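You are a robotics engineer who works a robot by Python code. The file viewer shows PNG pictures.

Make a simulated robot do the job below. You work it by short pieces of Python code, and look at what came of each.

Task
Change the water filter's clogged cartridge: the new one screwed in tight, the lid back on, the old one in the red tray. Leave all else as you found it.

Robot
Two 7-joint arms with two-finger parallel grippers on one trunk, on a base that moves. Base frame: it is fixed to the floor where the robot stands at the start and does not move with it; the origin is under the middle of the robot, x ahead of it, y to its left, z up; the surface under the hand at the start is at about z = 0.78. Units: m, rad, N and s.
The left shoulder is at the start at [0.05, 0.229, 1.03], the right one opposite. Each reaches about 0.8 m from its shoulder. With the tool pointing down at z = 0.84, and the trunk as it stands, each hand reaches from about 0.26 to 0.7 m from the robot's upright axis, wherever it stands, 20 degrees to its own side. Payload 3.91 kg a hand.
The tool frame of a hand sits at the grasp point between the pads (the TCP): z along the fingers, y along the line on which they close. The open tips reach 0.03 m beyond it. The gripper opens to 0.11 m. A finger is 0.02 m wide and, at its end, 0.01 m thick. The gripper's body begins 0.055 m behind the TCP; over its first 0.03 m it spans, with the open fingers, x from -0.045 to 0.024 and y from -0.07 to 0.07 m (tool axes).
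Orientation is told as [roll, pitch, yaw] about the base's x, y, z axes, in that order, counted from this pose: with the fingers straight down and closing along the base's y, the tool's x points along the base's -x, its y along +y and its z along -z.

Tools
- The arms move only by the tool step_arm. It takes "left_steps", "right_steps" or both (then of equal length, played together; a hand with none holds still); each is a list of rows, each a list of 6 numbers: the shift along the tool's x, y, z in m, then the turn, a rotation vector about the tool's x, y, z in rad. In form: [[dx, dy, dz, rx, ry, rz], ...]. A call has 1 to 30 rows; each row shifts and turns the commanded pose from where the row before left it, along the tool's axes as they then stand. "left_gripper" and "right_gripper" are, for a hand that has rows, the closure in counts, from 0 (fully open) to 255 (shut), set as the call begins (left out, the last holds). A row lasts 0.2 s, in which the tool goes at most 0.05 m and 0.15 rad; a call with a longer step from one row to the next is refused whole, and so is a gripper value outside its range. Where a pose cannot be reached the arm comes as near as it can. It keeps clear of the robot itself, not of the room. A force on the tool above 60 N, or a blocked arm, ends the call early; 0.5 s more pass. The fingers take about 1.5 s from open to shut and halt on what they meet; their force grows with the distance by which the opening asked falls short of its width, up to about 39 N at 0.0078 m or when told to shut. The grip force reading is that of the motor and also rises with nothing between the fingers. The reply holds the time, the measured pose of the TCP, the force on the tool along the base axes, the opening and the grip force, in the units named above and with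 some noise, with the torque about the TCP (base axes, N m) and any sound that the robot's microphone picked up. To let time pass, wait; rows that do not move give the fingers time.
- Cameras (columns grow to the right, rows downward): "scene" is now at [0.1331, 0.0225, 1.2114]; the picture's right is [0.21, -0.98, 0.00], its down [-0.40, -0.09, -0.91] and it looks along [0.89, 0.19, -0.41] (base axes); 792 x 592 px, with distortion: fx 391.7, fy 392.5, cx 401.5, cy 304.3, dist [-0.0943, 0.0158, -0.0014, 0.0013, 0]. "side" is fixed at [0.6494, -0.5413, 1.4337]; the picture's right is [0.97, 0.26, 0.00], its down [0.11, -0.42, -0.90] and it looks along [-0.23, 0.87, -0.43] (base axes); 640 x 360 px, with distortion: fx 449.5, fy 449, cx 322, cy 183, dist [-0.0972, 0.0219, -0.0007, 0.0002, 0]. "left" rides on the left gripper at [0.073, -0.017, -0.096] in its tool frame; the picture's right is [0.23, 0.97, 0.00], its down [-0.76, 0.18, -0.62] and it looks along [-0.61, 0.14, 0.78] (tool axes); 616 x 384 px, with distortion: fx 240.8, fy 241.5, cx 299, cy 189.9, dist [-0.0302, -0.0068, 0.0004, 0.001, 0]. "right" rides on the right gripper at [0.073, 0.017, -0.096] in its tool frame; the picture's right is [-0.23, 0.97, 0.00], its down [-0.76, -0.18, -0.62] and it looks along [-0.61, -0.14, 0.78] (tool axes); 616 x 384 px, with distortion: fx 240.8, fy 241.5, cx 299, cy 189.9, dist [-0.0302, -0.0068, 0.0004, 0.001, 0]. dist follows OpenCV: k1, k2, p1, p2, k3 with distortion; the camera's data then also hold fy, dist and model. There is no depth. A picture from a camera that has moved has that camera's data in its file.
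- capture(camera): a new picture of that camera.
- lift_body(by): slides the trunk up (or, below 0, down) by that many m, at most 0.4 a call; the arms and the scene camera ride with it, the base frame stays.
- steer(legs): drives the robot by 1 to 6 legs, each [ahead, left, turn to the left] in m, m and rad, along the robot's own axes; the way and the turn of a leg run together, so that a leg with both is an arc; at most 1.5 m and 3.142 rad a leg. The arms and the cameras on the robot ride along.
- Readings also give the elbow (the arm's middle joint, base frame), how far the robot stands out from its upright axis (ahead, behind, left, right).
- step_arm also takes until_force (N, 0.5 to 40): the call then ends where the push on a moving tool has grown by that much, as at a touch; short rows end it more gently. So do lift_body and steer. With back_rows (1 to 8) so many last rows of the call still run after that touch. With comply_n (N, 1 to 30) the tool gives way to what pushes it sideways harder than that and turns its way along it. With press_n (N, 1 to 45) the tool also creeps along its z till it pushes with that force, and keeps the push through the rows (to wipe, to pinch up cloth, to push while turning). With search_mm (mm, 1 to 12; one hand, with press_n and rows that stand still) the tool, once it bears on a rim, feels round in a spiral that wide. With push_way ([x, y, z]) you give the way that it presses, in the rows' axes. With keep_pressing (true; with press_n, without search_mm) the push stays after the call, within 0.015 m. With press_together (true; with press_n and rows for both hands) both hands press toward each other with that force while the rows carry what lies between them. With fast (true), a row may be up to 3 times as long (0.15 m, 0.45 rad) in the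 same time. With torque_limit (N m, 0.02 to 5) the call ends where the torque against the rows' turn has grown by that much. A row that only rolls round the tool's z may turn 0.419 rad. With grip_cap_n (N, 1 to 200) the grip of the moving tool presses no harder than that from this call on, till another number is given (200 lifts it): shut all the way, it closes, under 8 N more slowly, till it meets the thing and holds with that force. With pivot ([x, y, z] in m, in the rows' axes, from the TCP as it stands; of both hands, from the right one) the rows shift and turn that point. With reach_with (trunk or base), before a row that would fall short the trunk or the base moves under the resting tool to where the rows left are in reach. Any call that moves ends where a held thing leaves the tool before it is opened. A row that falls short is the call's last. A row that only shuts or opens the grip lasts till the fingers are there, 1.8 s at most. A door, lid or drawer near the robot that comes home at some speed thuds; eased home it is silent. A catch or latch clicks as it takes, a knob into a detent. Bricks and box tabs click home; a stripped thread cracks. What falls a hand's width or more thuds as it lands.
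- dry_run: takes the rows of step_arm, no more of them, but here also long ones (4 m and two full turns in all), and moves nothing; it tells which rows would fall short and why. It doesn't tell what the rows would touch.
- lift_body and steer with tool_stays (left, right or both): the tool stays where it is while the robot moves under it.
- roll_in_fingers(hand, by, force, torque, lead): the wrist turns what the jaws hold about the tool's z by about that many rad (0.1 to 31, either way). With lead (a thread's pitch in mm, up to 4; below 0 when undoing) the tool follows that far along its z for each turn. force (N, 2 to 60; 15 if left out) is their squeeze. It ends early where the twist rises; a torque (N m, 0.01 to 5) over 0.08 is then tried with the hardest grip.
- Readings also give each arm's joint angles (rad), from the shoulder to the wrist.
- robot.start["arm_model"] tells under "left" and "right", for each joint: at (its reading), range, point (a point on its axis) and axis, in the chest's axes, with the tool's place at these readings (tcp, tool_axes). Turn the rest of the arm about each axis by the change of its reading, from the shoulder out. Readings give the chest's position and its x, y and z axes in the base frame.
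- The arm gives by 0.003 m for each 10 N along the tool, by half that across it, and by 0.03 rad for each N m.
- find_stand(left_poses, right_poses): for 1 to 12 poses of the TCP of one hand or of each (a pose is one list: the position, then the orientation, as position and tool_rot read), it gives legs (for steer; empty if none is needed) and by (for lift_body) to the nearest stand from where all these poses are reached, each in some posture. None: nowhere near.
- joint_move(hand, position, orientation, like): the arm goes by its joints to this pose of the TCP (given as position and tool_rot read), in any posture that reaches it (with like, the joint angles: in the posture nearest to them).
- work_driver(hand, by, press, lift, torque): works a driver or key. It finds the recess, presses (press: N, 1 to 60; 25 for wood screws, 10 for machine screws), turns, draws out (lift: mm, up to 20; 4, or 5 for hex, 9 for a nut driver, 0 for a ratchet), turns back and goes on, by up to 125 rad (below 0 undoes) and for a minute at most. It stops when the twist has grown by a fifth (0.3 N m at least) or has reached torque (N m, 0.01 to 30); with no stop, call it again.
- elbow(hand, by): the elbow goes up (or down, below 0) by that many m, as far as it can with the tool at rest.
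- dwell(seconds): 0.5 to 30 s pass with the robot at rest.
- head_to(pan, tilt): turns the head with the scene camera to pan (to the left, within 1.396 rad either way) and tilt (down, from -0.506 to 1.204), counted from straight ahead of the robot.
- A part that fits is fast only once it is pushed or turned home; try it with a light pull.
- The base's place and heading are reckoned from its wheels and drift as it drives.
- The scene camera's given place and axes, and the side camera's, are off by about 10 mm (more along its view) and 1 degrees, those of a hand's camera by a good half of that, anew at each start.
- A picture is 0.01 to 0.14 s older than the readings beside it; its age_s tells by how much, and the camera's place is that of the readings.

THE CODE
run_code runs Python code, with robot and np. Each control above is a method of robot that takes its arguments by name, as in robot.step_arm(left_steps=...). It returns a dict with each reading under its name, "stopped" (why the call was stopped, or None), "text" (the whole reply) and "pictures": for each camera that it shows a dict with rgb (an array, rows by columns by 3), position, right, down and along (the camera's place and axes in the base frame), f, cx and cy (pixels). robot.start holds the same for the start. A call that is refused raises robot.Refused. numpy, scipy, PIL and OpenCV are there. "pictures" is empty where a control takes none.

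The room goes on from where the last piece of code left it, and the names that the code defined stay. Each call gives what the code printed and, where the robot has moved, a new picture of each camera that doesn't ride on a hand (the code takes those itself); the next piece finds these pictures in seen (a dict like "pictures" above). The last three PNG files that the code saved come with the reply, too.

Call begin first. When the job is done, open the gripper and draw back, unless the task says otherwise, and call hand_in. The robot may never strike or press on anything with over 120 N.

Request:
begin()

```text
The code runs in /workdir/runs/start0.
time: 0.0
left_position: [0.2973, 0.1878, 1.1895]
left_tool_rot: [-0.001, 0.0, 0.003]
left_force: [-0.2, -0.6, 0.4]
left_moment: [-0.01, -0.04, -0.01]
left_gripper_width: 0.1101
left_grip_force: 0.1
left_joint angles: [-0.218, 2.485, 1.023, 1.712, -0.543, 1.857, -2.234]
left_elbow: [0.1147, 0.4055, 1.2777]
right_position: [0.3955, -0.1313, 1.1894]
right_tool_rot: [0.0, 0.0, 0.0]
right_force: [0.2, -0.5, -0.1]
right_moment: [-0.01, 0.01, 0.02]
right_gripper_width: 0.1096
right_grip_force: 0.1
right_joint angles: [2.398, 0.468, -1.63, 1.354, -0.876, 2.011, -2.115]
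right_elbow: [0.2442, -0.3511, 1.2381]
trunk travel left (down, up): [-0.25, 0.253]
robot x, y, heading: [-0.0002, 0.0005, 0.002]
stands out: [0.442, 0.295, 0.477, 0.415]
chest position: [0.0002, -0.0011, 1.0287]
chest axes: [[1.0, 0.0, 0.0], [0.0, 1.0, 0.0], [0.0, 0.0, 1.0]]
head pan, tilt: [0.213, 0.419]
at 0 s; pictures: scene, side
```

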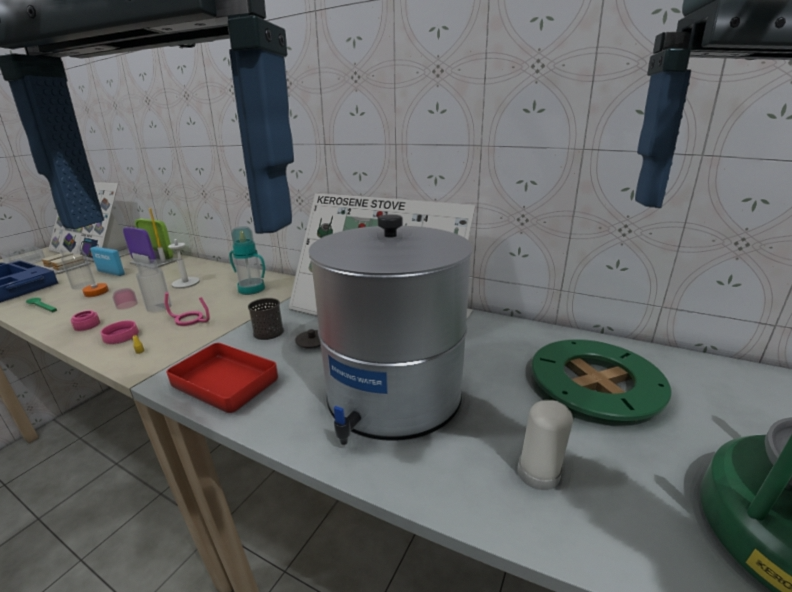

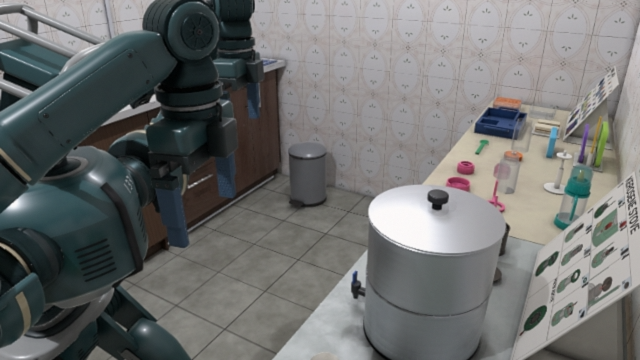

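```python
import numpy as np, cv2, json
from PIL import Image
print(robot.start.keys())
for k,v in robot.start.items():
    if k not in ('pictures','text'): print(k, v)
for c,p in robot.start['pictures'].items():
    print(c,{k:v for k,v in p.items() if k!='rgb'})
def save(p,name,scale=1,crop=None):
    im=p['rgb'] if isinstance(p,dict) else p
    if crop: im=im[crop[1]:crop[3],crop[0]:crop[2]]
    im=cv2.resize(im,None,fx=scale,fy=scale,interpolation=cv2.INTER_CUBIC)
    Image.fromarray(im).save(name)
r=robot.capture(camera='left'); print(r.keys()); L=r['pictures']['left']
r=robot.capture(camera='right'); R_=r['pictures']['right']
save(L,'l.png',2); save(R_,'r.png',2)
save(robot.start['pictures']['scene'],'s.png',3,(140,170,700,520))
```

```text
dict_keys(['stopped', 'text', 'time', 'left_position', 'left_tool_rot', 'left_force', 'left_moment', 'left_gripper_width', 'left_grip_force', 'left_joint angles', 'left_elbow', 'right_position', 'right_tool_rot', 'right_force', 'right_moment', 'right_gripper_width', 'right_grip_force', 'right_joint angles', 'right_elbow', 'trunk travel left (down, up)', 'robot x, y, heading', 'stands out', 'chest position', 'chest axes', 'head pan, tilt', 'pictures', 'arm_model'])
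stopped None
time 0.0
left_position [0.2973, 0.1878, 1.1895]
left_tool_rot [-0.001, 0.0, 0.003]
left_force [-0.2, -0.6, 0.4]
left_moment [-0.01, -0.04, -0.01]
left_gripper_width 0.1101
left_grip_force 0.1
left_joint angles [-0.218, 2.485, 1.023, 1.712, -0.543, 1.857, -2.234]
left_elbow [0.1147, 0.4055, 1.2777]
right_position [0.3955, -0.1313, 1.1894]
right_tool_rot [0.0, 0.0, 0.0]
right_force [0.2, -0.5, -0.1]
right_moment [-0.01, 0.01, 0.02]
right_gripper_width 0.1096
right_grip_force 0.1
right_joint angles [2.398, 0.468, -1.63, 1.354, -0.876, 2.011, -2.115]
right_elbow [0.2442, -0.3511, 1.2381]
trunk travel left (down, up) [-0.25, 0.253]
robot x, y, heading [-0.0002, 0.0005, 0.002]
stands out [0.442, 0.295, 0.477, 0.415]
chest position [0.0002, -0.0011, 1.0287]
chest axes [[1.0, 0.0, 0.0], [0.0, 1.0, 0.0], [0.0, 0.0, 1.0]]
head pan, tilt [0.213, 0.419]
arm_model {'left': {'at': [-0.21834, 2.4857, 1.02206, 1.71164, -0.54315, 1.85651, -2.23367], 'range': [[-1.15192, 2.96706], [-0.40143, 2.56563], [-2.56563, 2.56563], [0.03491, 2.51327], [-2.86234, 2.86234], [-2.00713, 2.00713], [-3.00197, 3.00197]], 'point': [[0.05, 0.1646, 0.0], [0.05, 0.229, 0.0], [0.066, 0.2857, 0.072], [0.1157, 0.4045, 0.2478], [0.1776, 0.3422, 0.2913], [0.2983, 0.1881, 0.3489], [0.2983, 0.1881, 0.2939]], 'axis': [[0.0, -1.0, 0.0], [0.9763, 0.0, -0.2166], [-0.1717, -0.6098, -0.7737], [0.7641, 0.4133, -0.4953], [-0.5916, 0.7552, -0.2824], [0.7871, 0.6168, 0.0006], [-0.0008, 0.0001, 1.0]], 'slides': [False, False, False, False, False, False, False], 'tcp': [0.2984, 0.1881, 0.1589], 'tool_axes': [[-1.0, -0.0017, -0.0008], [-0.0017, 1.0, -0.0001], [0.0008, -0.0001, -1.0]]}, 'right': {'at': [2.39843, 0.46722, -1.63014, 1.35472, -0.87563, 2.00992, -2.11586], 'range': [[-1.15192, 2.96706], [-0.40143, 2.56563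], [-2.56563, 2.56563], [0.03491, 2.51327], [-2.86234, 2.86234], [-2.00713, 2.00713], [-3.00197, 3.00197]], 'point': [[0.05, -0.1646, 0.0], [0.05, -0.229, 0.0], [0.1062, -0.2709, 0.0611], [0.2442, -0.3508, 0.2096], [0.2996, -0.2891, 0.262], [0.3953, -0.1313, 0.3488], [0.3953, -0.1313, 0.2938]], 'axis': [[0.0, -1.0, 0.0], [0.7364, 0.0, -0.6766], [0.604, -0.4505, 0.6574], [-0.717, 0.0529, 0.695], [0.4693, 0.7739, 0.4252], [-0.8551, 0.5185, 0.0], [0.0, 0.0, -1.0]], 'slides': [False, False, False, False, False, False, False], 'tcp': [0.3953, -0.1313, 0.1588], 'tool_axes': [[-1.0, 0.0, 0.0], [0.0, 1.0, 0.0], [0.0, 0.0, -1.0]]}}
scene {'position': array([0.1331, 0.0225, 1.2114]), 'right': array([ 0.2119, -0.9773,  0.    ]), 'down': array([-0.3971, -0.0861, -0.9137]), 'along': array([ 0.893 ,  0.1936, -0.4063]), 'f': 391.7, 'cx': 401.5, 'cy': 304.3, 'fy': 392.5, 'dist': array([-0.0943,  0.0158, -0.0014,  0.0013,  0.    ]), 'model': 'radial', 'age_s': 0.043}
right {'position': array([ 0.3228, -0.1139,  1.2843]), 'right': array([ 2.265e-01,  9.740e-01, -7.000e-04]), 'down': array([ 0.7624, -0.1768,  0.6225]), 'along': array([ 0.6062, -0.1415, -0.7826]), 'f': 240.8, 'cx': 299.0, 'cy': 189.9, 'fy': 241.5, 'dist': array([-0.0302, -0.0068,  0.0004,  0.001 ,  0.    ]), 'model': 'radial', 'age_s': 0.026}
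left {'position': array([0.224 , 0.1721, 1.2855]), 'right': array([-2.286e-01,  9.736e-01, -4.000e-04]), 'down': array([0.7615, 0.179 , 0.623 ]), 'along': array([ 0.6066,  0.1422, -0.7822]), 'f': 240.8, 'cx': 299.0, 'cy': 189.9, 'fy': 241.5, 'dist': array([-0.0302, -0.0068,  0.0004,  0.001 ,  0.    ]), 'model': 'radial', 'age_s': 0.043}
side {'position': array([ 0.6494, -0.5413,  1.4337]), 'right': array([0.9656, 0.2601, 0.    ]), 'down': array([ 0.1128, -0.4188, -0.901 ]), 'along': array([-0.2344,  0.87  , -0.4337]), 'f': 449.5, 'cx': 322.0, 'cy': 183.0, 'fy': 449.0, 'dist': array([-0.0972,  0.0219, -0.0007,  0.0002,  0.    ]), 'model': 'radial', 'age_s': 0.03}
dict_keys(['stopped', 'text', 'taken', 'pictures'])
at 0 s; pictures: l.png, r.png, s.png
```

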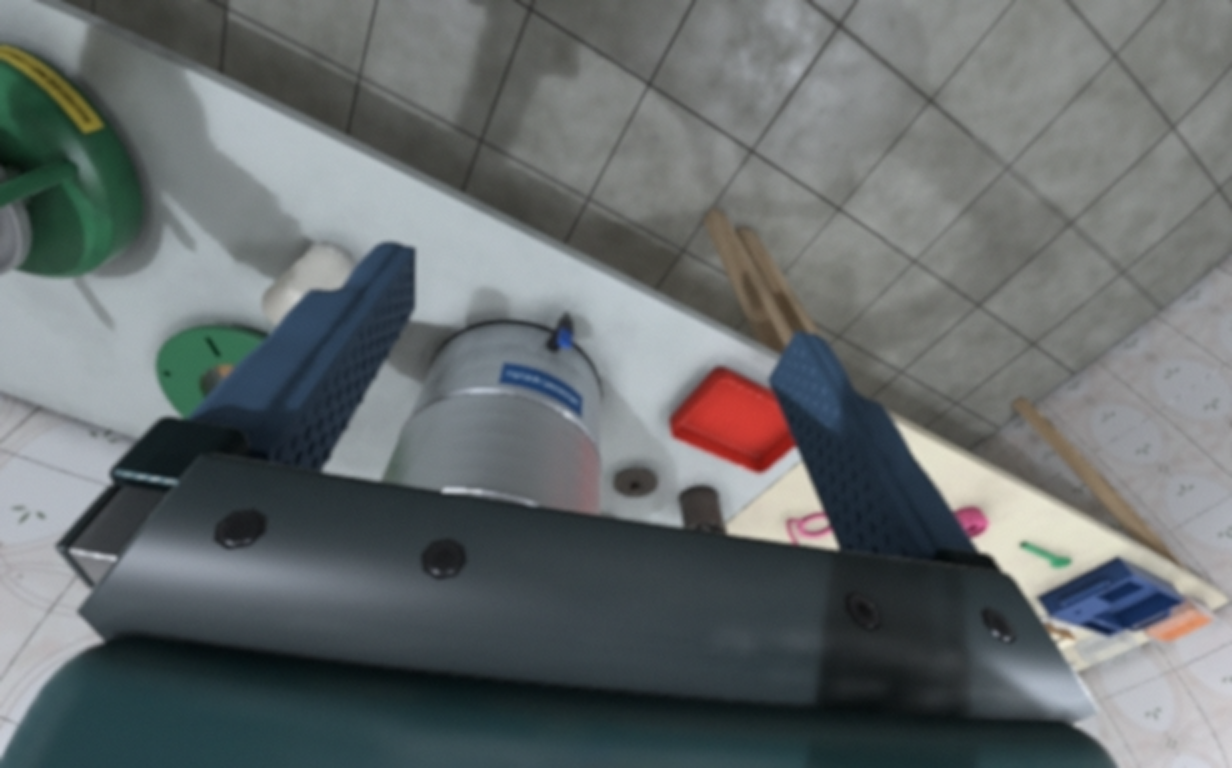

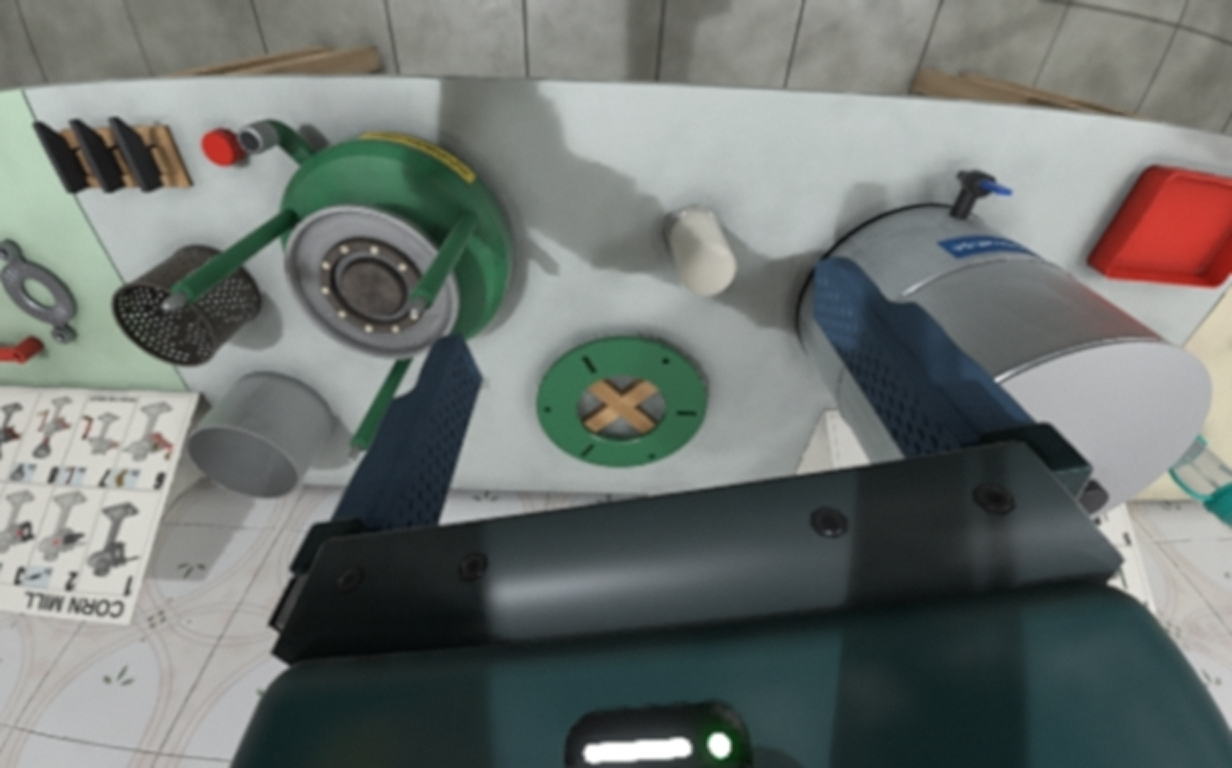

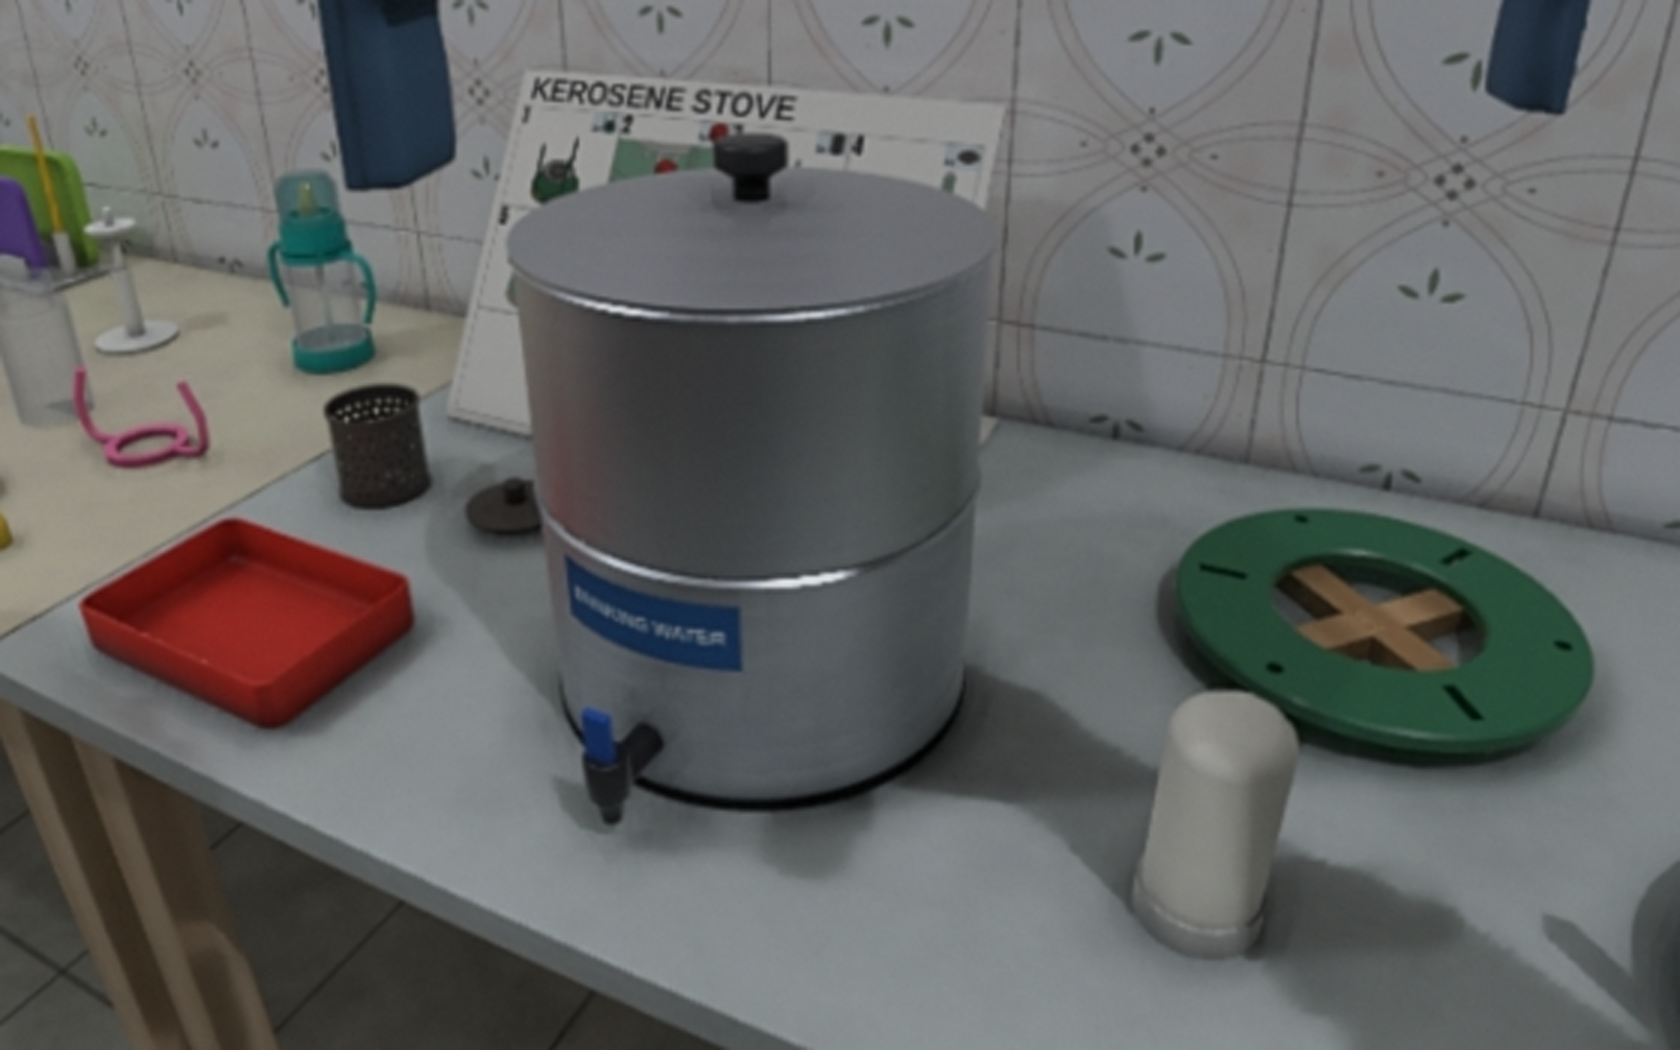

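```python
from scipy.spatial.transform import Rotation as Rot
R0=np.diag([-1.,1,-1])
def Kof(p): return np.array([[p['f'],0,p['cx']],[0,p['fy'],p['cy']],[0,0,1.]])
def ray(p,u,v):
    n=cv2.undistortPointsIter(np.array([[[u,v]]],float),Kof(p),np.array(p['dist'],float),None,None,(3,100,1e-9))[0,0]
    d=n[0]*np.array(p['right'])+n[1]*np.array(p['down'])+np.array(p['along'])
    return np.array(p['position']),d/np.linalg.norm(d)
def atz(p,u,v,z):
    o,d=ray(p,u,v); return o+d*(z-o[2])/d[2]
def proj(p,X):
    X=np.atleast_2d(np.array(X,float)); M=np.array([p['right'],p['down'],p['along']])
    c=(X-p['position'])@M.T
    uv,_=cv2.projectPoints(c,np.zeros(3),np.zeros(3),Kof(p),np.array(p['dist'],float))
    return uv[:,0,:]
def tri(obs):
    A=np.zeros((3,3));b=np.zeros(3);rs=[]
    for p,u,v in obs:
        o,d=ray(p,u,v);M=np.eye(3)-np.outer(d,d);A+=M;b+=M@o;rs.append((o,M))
    X=np.linalg.solve(A,b)
    return X,[float(np.linalg.norm(M@(X-o))) for o,M in rs]
np.set_printoptions(precision=4,suppress=True)
S0=robot.start['pictures']['scene']; D0=robot.start['pictures']['side']
L0=L;RR0=R_
print('knob top',tri([(S0,390,218),(D0,438,194)]))
print('tap lever',tri([(S0,339,408),(D0,354,272),(RR0,504,95.5)]))
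print('tap nozzle',tri([(S0,344,443),(L0,283,158)]))
print('cart top',tri([(S0,551,411),(RR0,354,135)]))
print('cart base',atz(S0,540,472,0.78),atz(RR0,346,117,0.78))
print('tray',[atz(S0,u/3+140,v/3+170,0.805) for u,v in [(80,605),(232,520),(410,578),(268,688)]])
print('tray',[atz(S0,u/3+140,v/3+170,0.78) for u,v in [(90,640),(412,620),(270,725)]])
print('table edge',[atz(S0,u,v,0.78) for u,v in [(133,390),(250,455),(400,525),(560,590),(640,343),(480,310)]])
print('green ring',tri([(S0,598,375),(RR0,311,202)]))
print('small lid',tri([(S0,311.5,332),(L0,317.5,242)]))
save(D0,'d.png',3,(300,140,640,360))
```

```text
knob top (array([0.664 , 0.1525, 1.0966]), [0.003657864148191886, 0.0036578641481918965])
tap lever (array([0.5189, 0.1924, 0.8771]), [0.0015039583657954802, 0.0017399612235688435, 0.00277633385011582])
tap nozzle (array([0.5185, 0.1961, 0.809 ]), [0.008531666583691694, 0.008531666583691717])
cart top (array([ 0.51  , -0.0679,  0.9249]), [0.0015647254563651081, 0.001564725456365223])
cart base [ 0.5571 -0.0841  0.78  ] [ 0.5406 -0.0605  0.78  ]
tray [array([0.6246, 0.5846, 0.805 ]), array([0.7434, 0.5558, 0.805 ]), array([0.7042, 0.3932, 0.805 ]), array([0.581 , 0.4159, 0.805 ])]
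tray [array([0.6227, 0.5829, 0.78  ]), array([0.6939, 0.39  , 0.78  ]), array([0.5788, 0.4188, 0.78  ])]
table edge [array([0.5858, 0.638 , 0.78  ]), array([0.4985, 0.3311, 0.78  ]), array([0.4374, 0.0906, 0.78  ]), array([ 0.393 , -0.0916,  0.78  ]), array([ 0.9833, -0.3493,  0.78  ]), array([1.0889, 0.0183, 0.78  ])]
green ring (array([ 0.6842, -0.1703,  0.8699]), [0.0003015063909594267, 0.0003015063909593317])
small lid (array([0.7314, 0.3355, 0.8584]), [0.009800240716384098, 0.009800240716384063])
at 0 s; pictures: d.png
```

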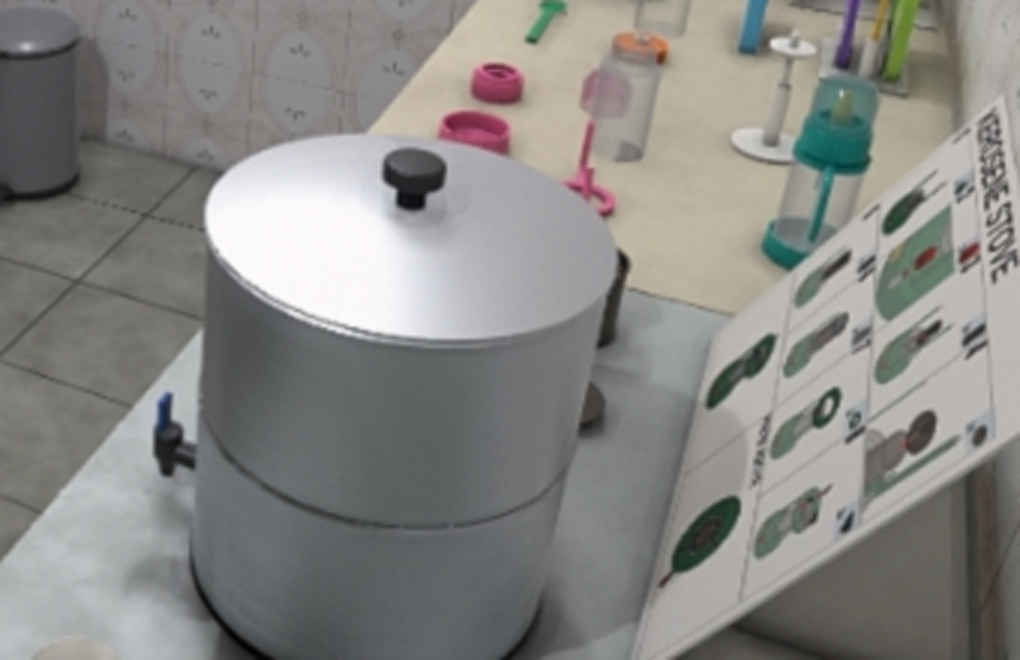

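```python
st=dict(robot.start)
def upd(r):
    for k,v in r.items():
        if k not in('pictures',): st[k]=v
    return r
def Rof(rpy): return Rot.from_euler('xyz',rpy).as_matrix()@R0
def rpyof(R): return Rot.from_matrix(R@R0).as_euler('xyz')
def pose(h): return np.array(st[h+'_position']),Rof(st[h+'_tool_rot'])
def show(r=None,hs=('left','right')):
    if r is not None and r.get('stopped'): print('STOPPED:',r['stopped'])
    for h in hs:
        print(h,'p',st[h+'_position'],'rot',st[h+'_tool_rot'],'F',st[h+'_force'],'M',st[h+'_moment'],'w',st[h+'_gripper_width'],'g',st[h+'_grip_force'],'q',st[h+'_joint angles'])
def rows_to(p0,Ra,p1,Rb,step=0.03,rstep=0.12,n=None):
    p1=np.array(p1,float)
    rv=Rot.from_matrix(Ra.T@Rb).as_rotvec()
    if n is None: n=max(1,int(np.ceil(np.linalg.norm(p1-p0)/step)),int(np.ceil(np.linalg.norm(rv)/rstep)))
    rows=[];R=Ra.copy();d=(p1-p0)/n
    for i in range(n):
        rows.append([float(x) for x in list(R.T@d)+list(rv/n)])
        R=R@Rot.from_rotvec(rv/n).as_matrix()
    return rows
def go(h,p=None,rpy=None,R=None,step=0.03,rstep=0.12,grip=None,dry=False,quiet=False,**kw):
    p0,Ra=pose(h)
    if p is None: p=p0
    Rb=R if R is not None else (Ra if rpy is None else Rof(rpy))
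    rows=rows_to(p0,Ra,p,Rb,step,rstep)
    if dry:
        r=robot.dry_run(**{h+'_steps':rows_to(p0,Ra,p,Rb,n=min(len(rows),30))}); print(r['text']); return r
    for i in range(0,len(rows),30):
        a={h+'_steps':rows[i:i+30]}
        if grip is not None: a[h+'_gripper']=grip
        r=upd(robot.step_arm(**a,**kw))
        if r['stopped']: break
    if not quiet or r['stopped']: show(r,(h,))
    return r
def cap(c):
    return robot.capture(camera=c)['pictures'][c]
r=upd(robot.lift_body(by=0.2)); print(r['text'])
r=upd(robot.head_to(pan=0.15,tilt=0.7))
S1=cap('scene');L1=cap('left');R1=cap('right')
save(L1,'l.png',2); save(R1,'r.png',2)
```

```text
time: 3.0
left_position: [0.2975, 0.1888, 1.3898]
left_tool_rot: [-0.001, 0.0, 0.003]
left_force: [0.0, -0.2, 0.1]
left_moment: [0.0, -0.01, -0.03]
left_gripper_width: 0.1101
left_grip_force: 0.1
left_joint angles: [-0.216, 2.487, 1.021, 1.709, -0.541, 1.859, -2.236]
left_elbow: [0.1168, 0.4028, 1.4765]
right_position: [0.3948, -0.1307, 1.3879]
right_tool_rot: [0.0, 0.0, 0.0]
right_force: [-0.4, 0.7, -0.4]
right_moment: [-0.01, 0.0, -0.01]
right_gripper_width: 0.1096
right_grip_force: 0.1
right_joint angles: [2.396, 0.468, -1.627, 1.354, -0.878, 2.012, -2.115]
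right_elbow: [0.2444, -0.3517, 1.4392]
trunk travel left (down, up): [-0.45, 0.053]
robot x, y, heading: [-0.0002, 0.0005, 0.002]
stands out: [0.442, 0.295, 0.477, 0.415]
chest position: [0.0006, 0.0009, 1.2302]
chest axes: [[1.0, 0.0, -0.0001], [0.0, 1.0, 0.0], [0.0001, 0.0, 1.0]]
head pan, tilt: [0.213, 0.419]
at 4 s; pictures: scene, side, l.png, r.png
```

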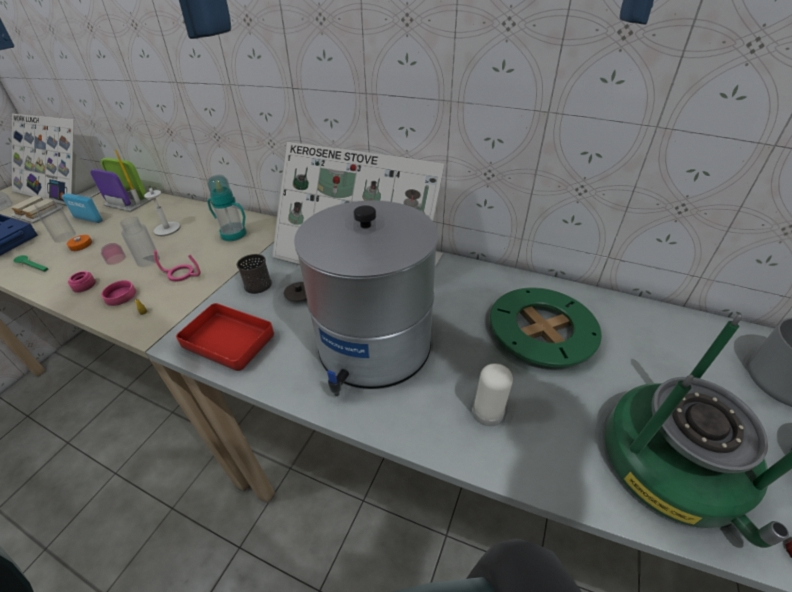

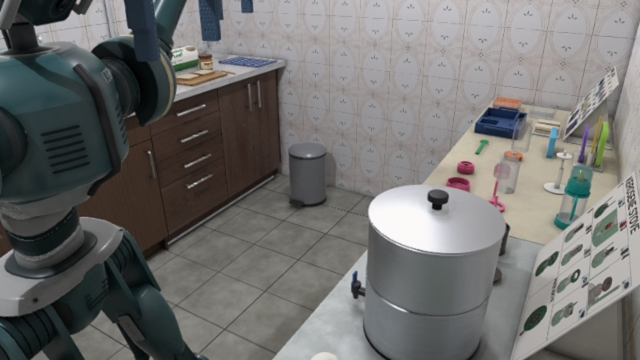

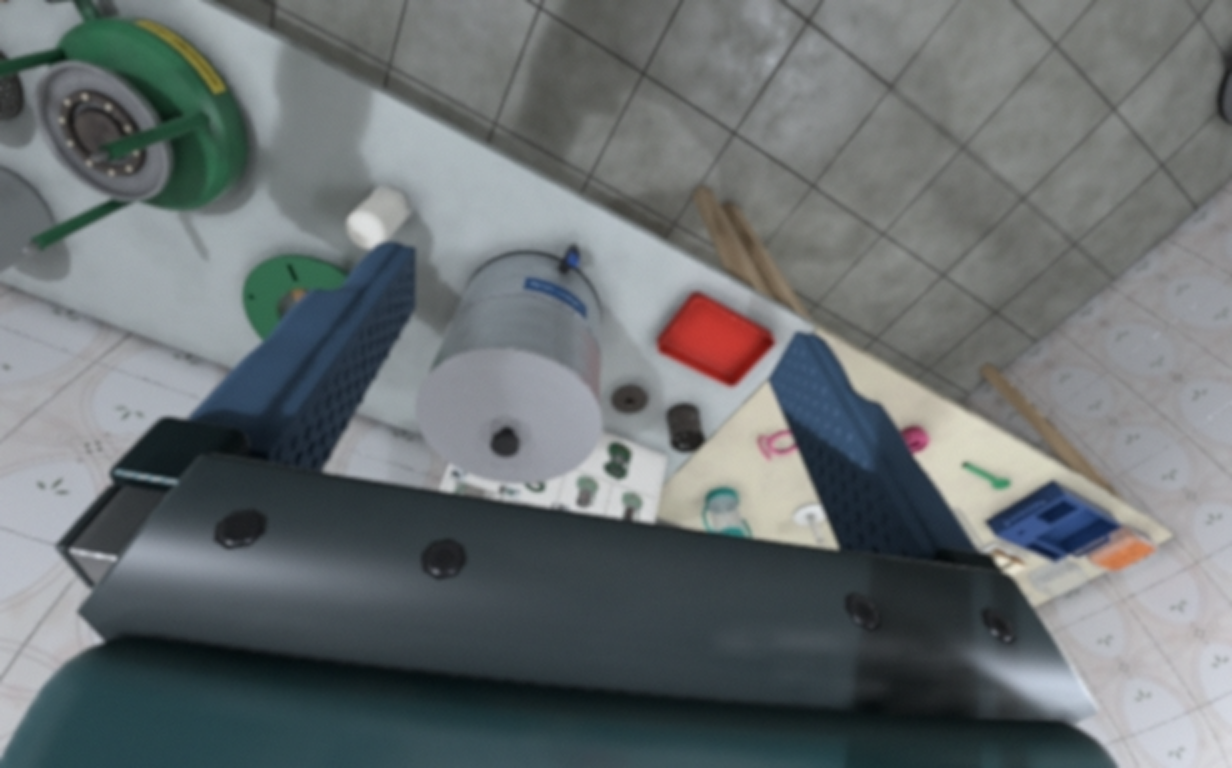

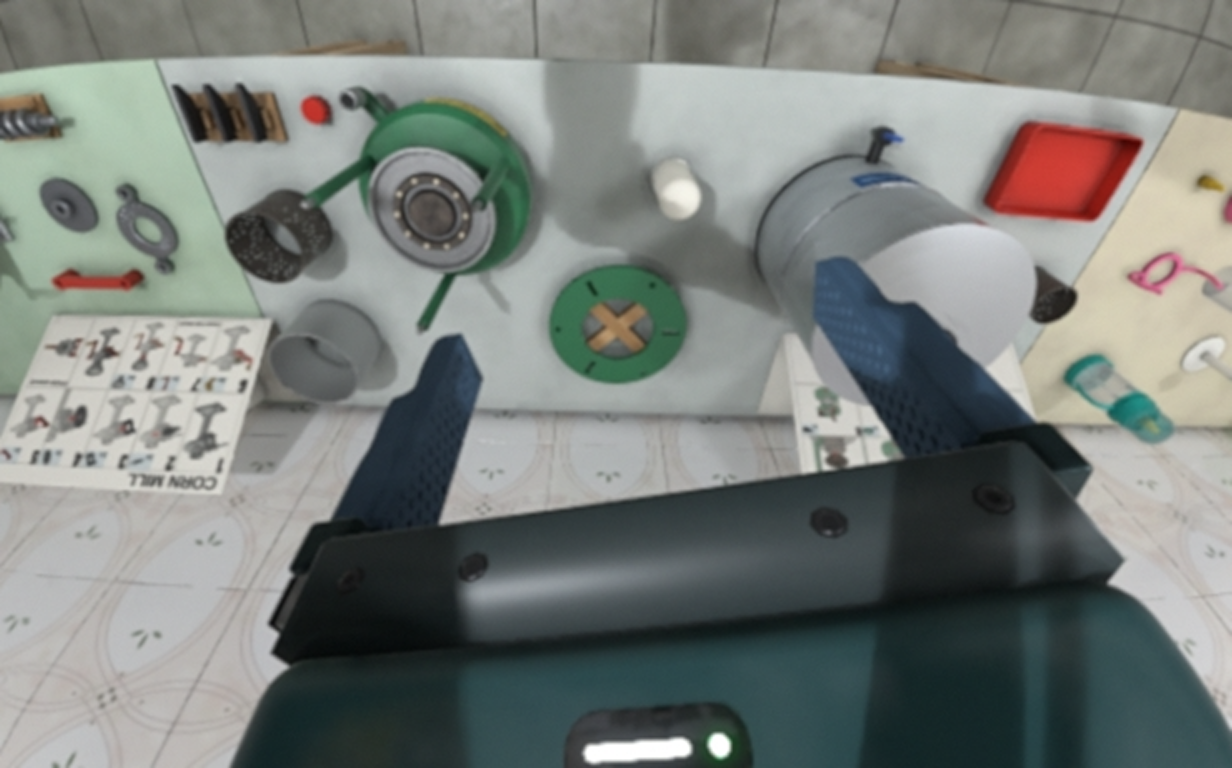

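```python
print('knob top',tri([(S0,390,218),(D0,438,194),(S1,364.5,211),(L1,252.5,222)]))
print('tap lever',tri([(S0,339,408),(D0,354,272),(RR0,504,95.5),(R1,450,69.5),(S1,331,372)]))
print('cart top',tri([(S0,551,411),(RR0,354,135),(R1,340,99),(S1,496,375),(L1,182,115)]))
print('green ring',tri([(S0,598,375),(RR0,311,202),(R1,308.5,163.5),(S1,545,324)]))
print('table corner',tri([(S0,132,390),(S1,147,353),(R1,589,53),(L1,408,164)]))
print('tray c1',tri([(S0,167,372),(S1,177,336),(R1,571,70),(L1,386.5,171)]))
print('tray c2',tri([(S0,217,343),(S1,215,304),(R1,548,109.5),(L1,366,192),(L0,381,235)]))
print('tray c3',tri([(S0,277,363),(S1,272,323),(R1,493,102),(L1,329,172),(L0,335,212)]))
print('tray c4',tri([(S0,229,400),(S1,238,361),(R1,514,62),(L1,349,146),(L0,361,184)]))
for hp in ['left','right']:
    poses=[[0.665,0.15,z,0,0,0] for z in (1.0,1.1,1.3)]
    poses+= [[0.63,0.46,0.88,0,0,0]] if hp=='left' else [[0.53,-0.07,0.88,0,0,0]]
    print(hp,robot.find_stand(**{hp+'_poses':poses}))
```

```text
knob top (array([0.6611, 0.1554, 1.0955]), [0.005193932203971426, 0.004730456632862711, 0.008383523102893977, 0.012276304696601749])
tap lever (array([0.5208, 0.1938, 0.8782]), [0.0028042069749275667, 0.0037042046409231253, 0.0030788901204219354, 0.004540611461379554, 0.0034926605082266984])
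cart top (array([ 0.5153, -0.066 ,  0.9191]), [0.00469654841553537, 0.0011567557441036211, 0.005595718173270227, 0.007636913386203828, 0.013522389939223117])
green ring (array([ 0.7093, -0.1773,  0.8577]), [0.0033529556698065404, 0.011706041359399478, 0.005279589521640691, 0.009040478736091973])
table corner (array([0.579 , 0.6366, 0.7837]), [0.00311483630384572, 0.0035332180395775555, 0.0017962850490284969, 0.00801624116271734])
tray c1 (array([0.6005, 0.5562, 0.8246]), [0.00024680051426933516, 0.0048023201175850135, 0.003734183065593341, 0.007111436927616701])
tray c2 (array([0.6999, 0.5235, 0.8284]), [0.005608326451368352, 0.008105358776962697, 0.007041498932610781, 0.00921245351592577, 0.01092765874810295])
tray c3 (array([0.6452, 0.3616, 0.835 ]), [0.009846765050934878, 0.01506633689961464, 0.011022637690559374, 0.012465021134918734, 0.017171016683329043])
tray c4 (array([0.5491, 0.3973, 0.8222]), [0.008284424457805833, 0.01380891056668965, 0.009685397759725987, 0.014089897948715619, 0.015461471643281887])
left {'stopped': None, 'text': 'legs: [[0.15, 0.0, 0.0], [0.0, 0.0, -0.262]]\nby: 0.0', 'legs': [[0.15, 0.0, 0.0], [0.0, 0.0, -0.262]], 'by': 0.0, 'pictures': {}}
right {'stopped': None, 'text': 'legs: [[0.225, 0.225, 0.0]]\nby: 0.0', 'legs': [[0.225, 0.225, 0.0]], 'by': 0.0, 'pictures': {}}
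at 4 s; pictures: scene, side
```

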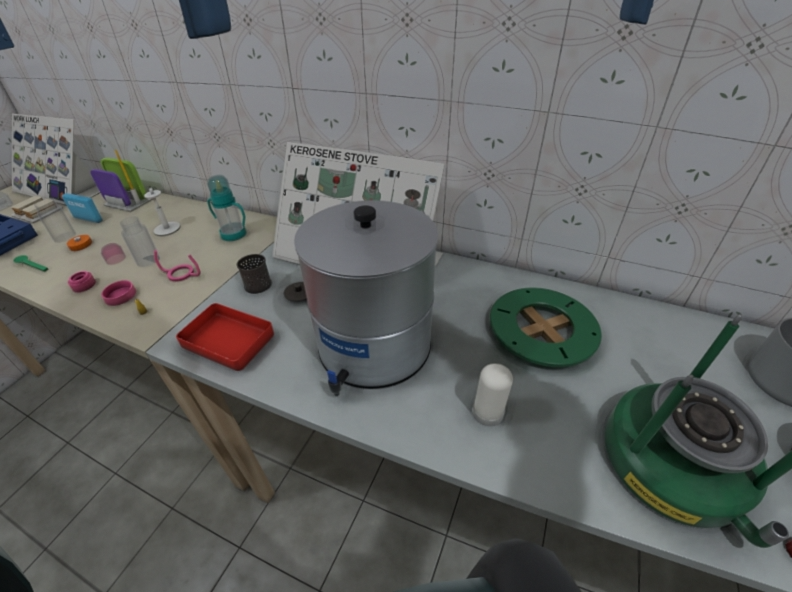

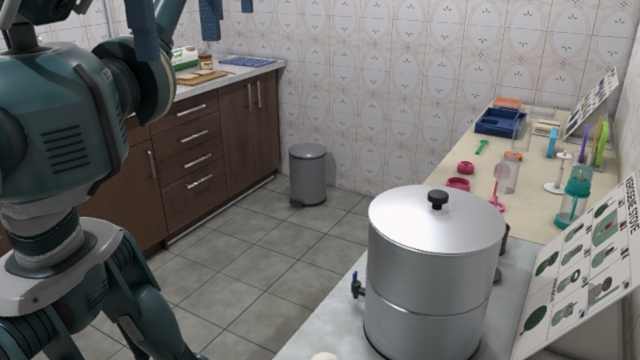

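```python
r=upd(robot.steer(legs=[[0,0,-0.25],[0,0.31,0],[0.09,0,0]])); print(r['text'])
r=upd(robot.head_to(pan=0.0,tilt=0.75))
S2=cap('scene');L2=cap('left');R2=cap('right')
save(L2,'l.png',2); save(R2,'r.png',2)
```

```text
time: 9.4
left_position: [0.5015, 0.3841, 1.3883]
left_tool_rot: [0.001, -0.001, -0.253]
left_force: [0.2, -0.3, 0.1]
left_moment: [0.0, 0.02, 0.02]
left_gripper_width: 0.1101
left_grip_force: 0.1
left_joint angles: [-0.216, 2.487, 1.021, 1.709, -0.543, 1.859, -2.236]
left_elbow: [0.3787, 0.6429, 1.4776]
right_position: [0.5145, 0.0508, 1.3882]
right_tool_rot: [0.0, -0.001, -0.255]
right_force: [1.0, 0.4, -1.0]
right_moment: [0.03, 0.04, -0.01]
right_gripper_width: 0.1096
right_grip_force: 0.1
right_joint angles: [2.398, 0.466, -1.627, 1.353, -0.876, 2.012, -2.115]
right_elbow: [0.3104, -0.1241, 1.4367]
trunk travel left (down, up): [-0.449, 0.054]
robot x, y, heading: [0.1662, 0.2781, -0.255]
stands out: [0.443, 0.295, 0.477, 0.415]
chest position: [0.1656, 0.2781, 1.2298]
chest axes: [[0.9678, -0.2517, -0.0006], [0.2517, 0.9678, 0.0], [0.0005, -0.0001, 1.0]]
head pan, tilt: [0.152, 0.7]
at 11 s; pictures: scene, side, l.png, r.png
```

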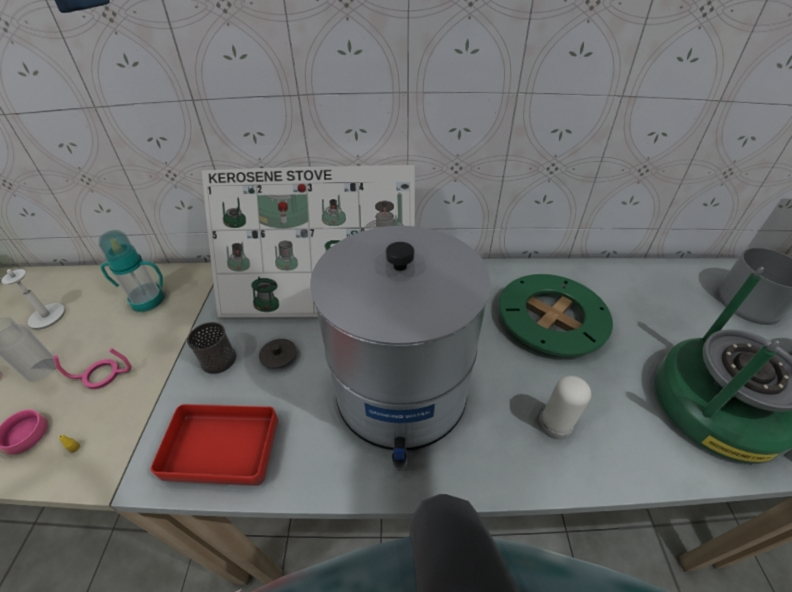

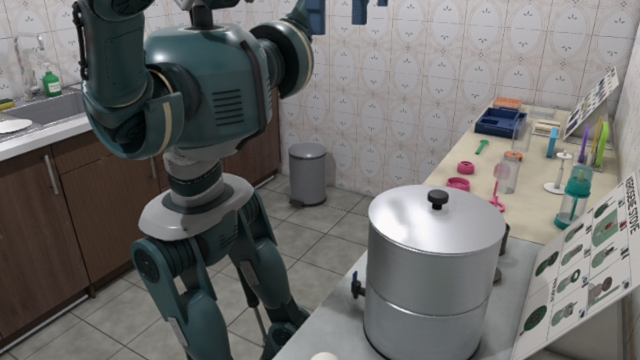

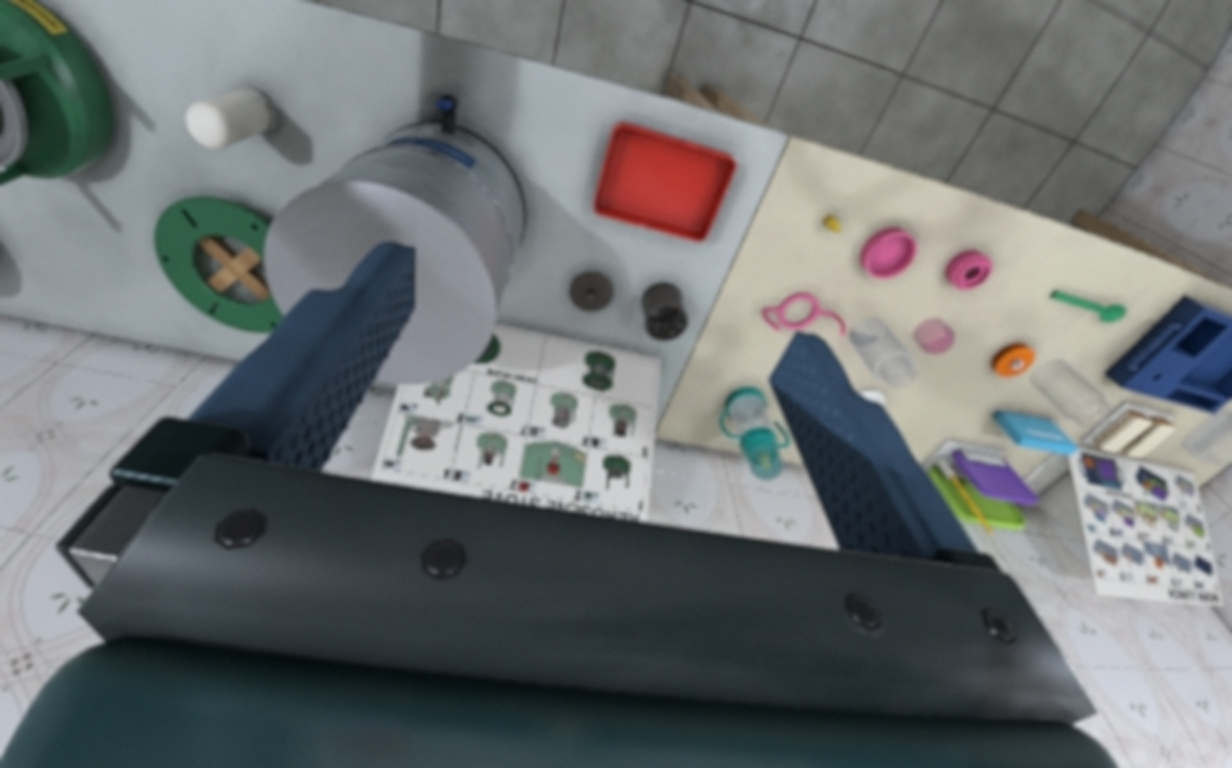

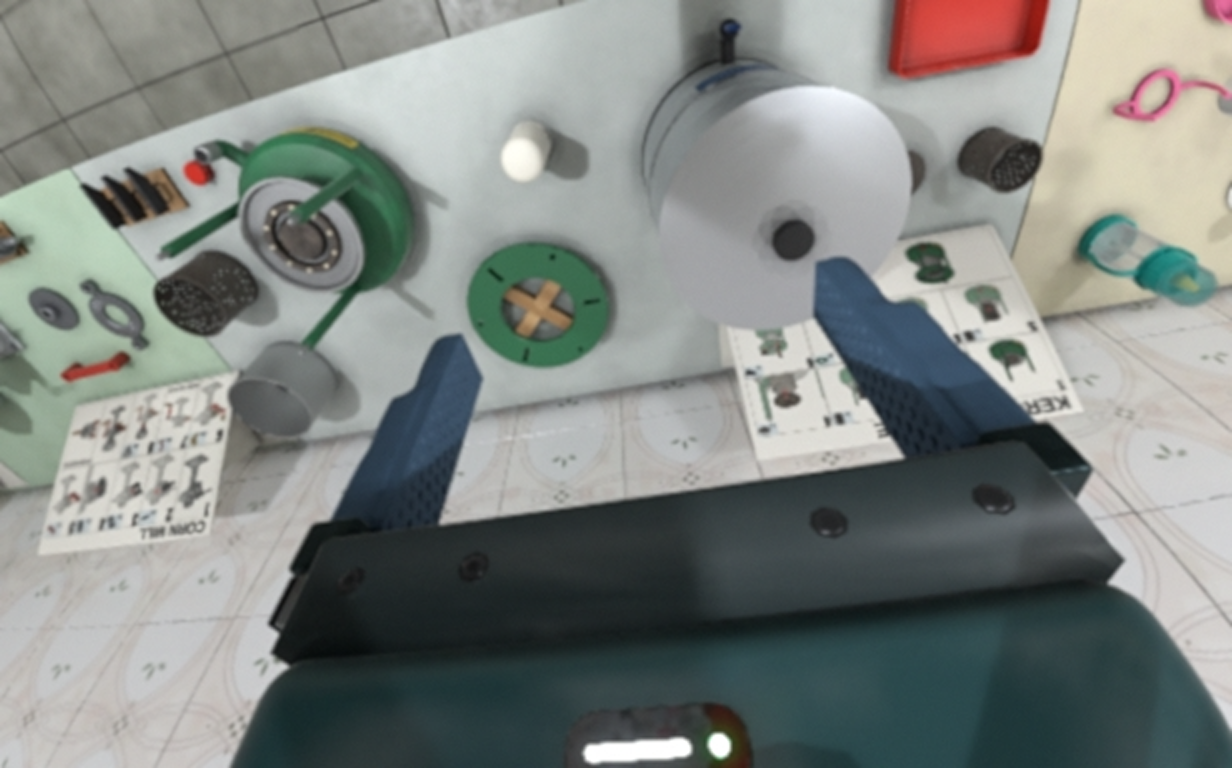

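```python
def W(a,l,z):
    x,y,hd=st['robot x, y, heading']; c,s=np.cos(hd),np.sin(hd)
    return np.array([x+c*a-s*l,y+s*a+c*l,z])
def Wi(p):
    x,y,hd=st['robot x, y, heading']; c,s=np.cos(hd),np.sin(hd); d=np.array(p[:2])-[x,y]
    return np.array([c*d[0]+s*d[1],-s*d[0]+c*d[1],p[2]])
HD=st['robot x, y, heading'][2]
kn,e=tri([(S2,400,249),(R2,397,120.5),(D0,438,194)]);print(kn,e,Wi(kn))
ct,e=tri([(S2,575,386),(R2,261,80),(L2,102,62)]);print(ct,e,Wi(ct))
for yaw in (0,0.6,1.2,-0.6):
    print('yaw',yaw); go('right',[kn[0],kn[1],1.22],[0,0,HD+yaw],dry=True)
print('left')
for yaw in (0,-0.6,-1.2,0.6):
    print('yaw',yaw); go('left',[kn[0],kn[1],1.22],[0,0,HD+yaw],dry=True)
```

```text
[0.6655 0.1514 1.0985] [0.004728667911927681, 0.0049119113941678855, 0.005202530183913947] [0.5147 0.0034 1.0985]
[ 0.5221 -0.0524  0.9305] [0.011614608626930888, 0.009760480560481535, 0.016490896793592624] [ 0.4273 -0.23    0.9305]
yaw 0
every row is in reach
yaw 0.6
every row is in reach
yaw 1.2
right hand would fall short: row 9, 10, 11 (row 9: joint 6, 7 at its end (1 is at the shoulder); short by 0.005 m and 0.017 rad; another posture of the arm reaches the last pose; with reach_with the robot looks for a place from which the rows are in reach)
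yaw -0.6
every row is in reach
left
yaw 0
left hand would fall short: row 4, 5, 6, 7, 8, 9, 10, 11, 12 (row 4: joint 2 at its end (1 is at the shoulder); short by 0.006 m and 0.0 rad; another posture of the arm reaches the last pose; with reach_with the robot looks for a place from which the rows are in reach)
yaw -0.6
left hand would fall short: row 4, 5, 6, 7, 8, 9, 10, 11, 12 (row 4: joint 2 at its end (1 is at the shoulder); short by 0.005 m and 0.017 rad; another posture of the arm reaches the last pose; with reach_with the robot looks for a place from which the rows are in reach)
yaw -1.2
left hand would fall short: row 4, 5, 6, 7, 8, 9, 10, 11, 12 (row 4: joint 2 at its end (1 is at the shoulder); short by 0.005 m and 0.017 rad; another posture of the arm reaches the last pose; with reach_with the robot looks for a place from which the rows are in reach)
yaw 0.6
left hand would fall short: row 4, 5, 6, 7, 8, 9, 10, 11, 12 (row 4: joint 2 at its end (1 is at the shoulder); short by 0.005 m and 0.0 rad; another posture of the arm reaches the last pose; with reach_with the robot looks for a place from which the rows are in reach)
at 11 s; pictures: scene, side
```

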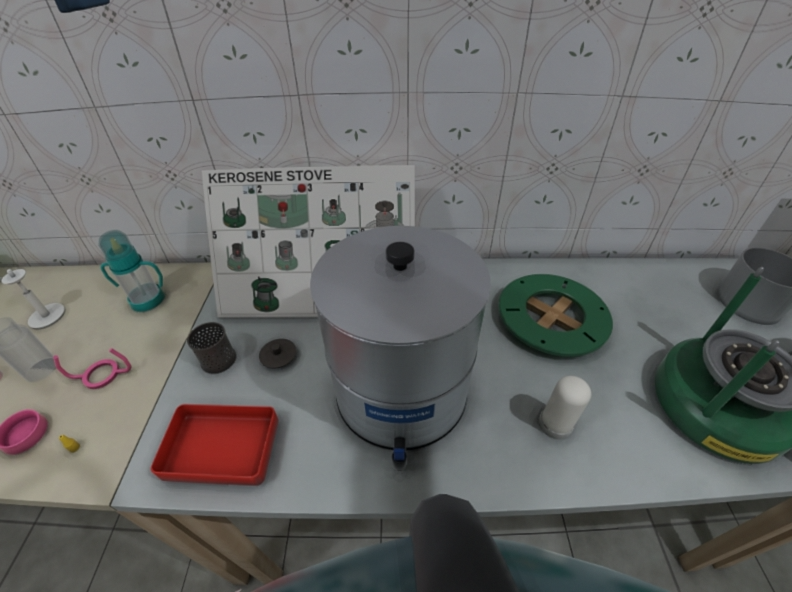

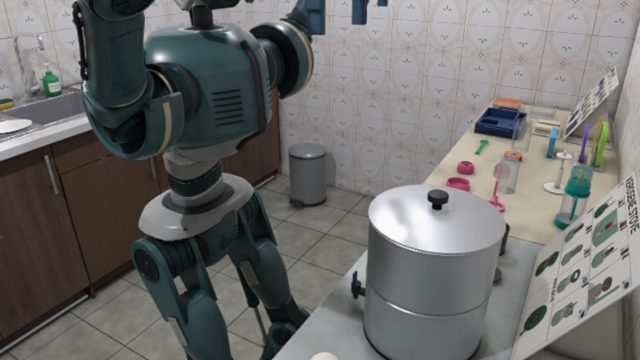

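```python
views={'right':[],'left':[]}
def view(h,name=None,scale=2):
    upd(robot.dwell(seconds=0.5))
    p=cap(h); P,Rm=pose(h); p['tcp']=P;p['R']=Rm
    views[h].append(p)
    if name: save(p,name,scale)
    return p
view('right')
go('right',[kn[0],kn[1],1.28],[0,0,HD]); view('right')
go('right',[kn[0],kn[1],1.2],[0,0,HD+0.7]); view('right','a.png')
go('right',[kn[0],kn[1],1.2],[0,0,HD-0.8]); view('right','b.png')
go('right',[kn[0],kn[1],1.16],[0,0,HD]); view('right','c.png')
```

```text
right p [0.6661, 0.1518, 1.2799] rot [-0.002, 0.001, -0.255] F [0.0, -0.2, -0.3] M [-0.02, -0.03, -0.02] w 0.1096 g 0.0 q [2.171, -0.028, -1.855, 0.831, -0.932, 1.772, -2.306]
right p [0.6641, 0.1515, 1.1968] rot [0.004, 0.004, 0.448] F [0.0, 0.0, 0.0] M [-0.01, 0.04, 0.01] w 0.1096 g 0.1 q [2.026, 0.068, -1.798, 1.07, -1.079, 1.634, -2.878]
right p [0.6672, 0.1524, 1.2017] rot [-0.001, -0.004, -1.055] F [1.7, 0.3, -0.6] M [0.01, 0.01, 0.01] w 0.1096 g 0.1 q [2.138, 0.024, -2.004, 1.054, -0.885, 1.541, -1.449]
right p [0.6658, 0.1503, 1.1599] rot [0.007, -0.001, -0.254] F [-0.5, 0.3, -0.1] M [0.04, 0.01, -0.01] w 0.1096 g 0.0 q [2.035, 0.08, -1.927, 1.147, -1.018, 1.496, -2.18]
at 21 s; pictures: scene, side, a.png, b.png, c.png
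```

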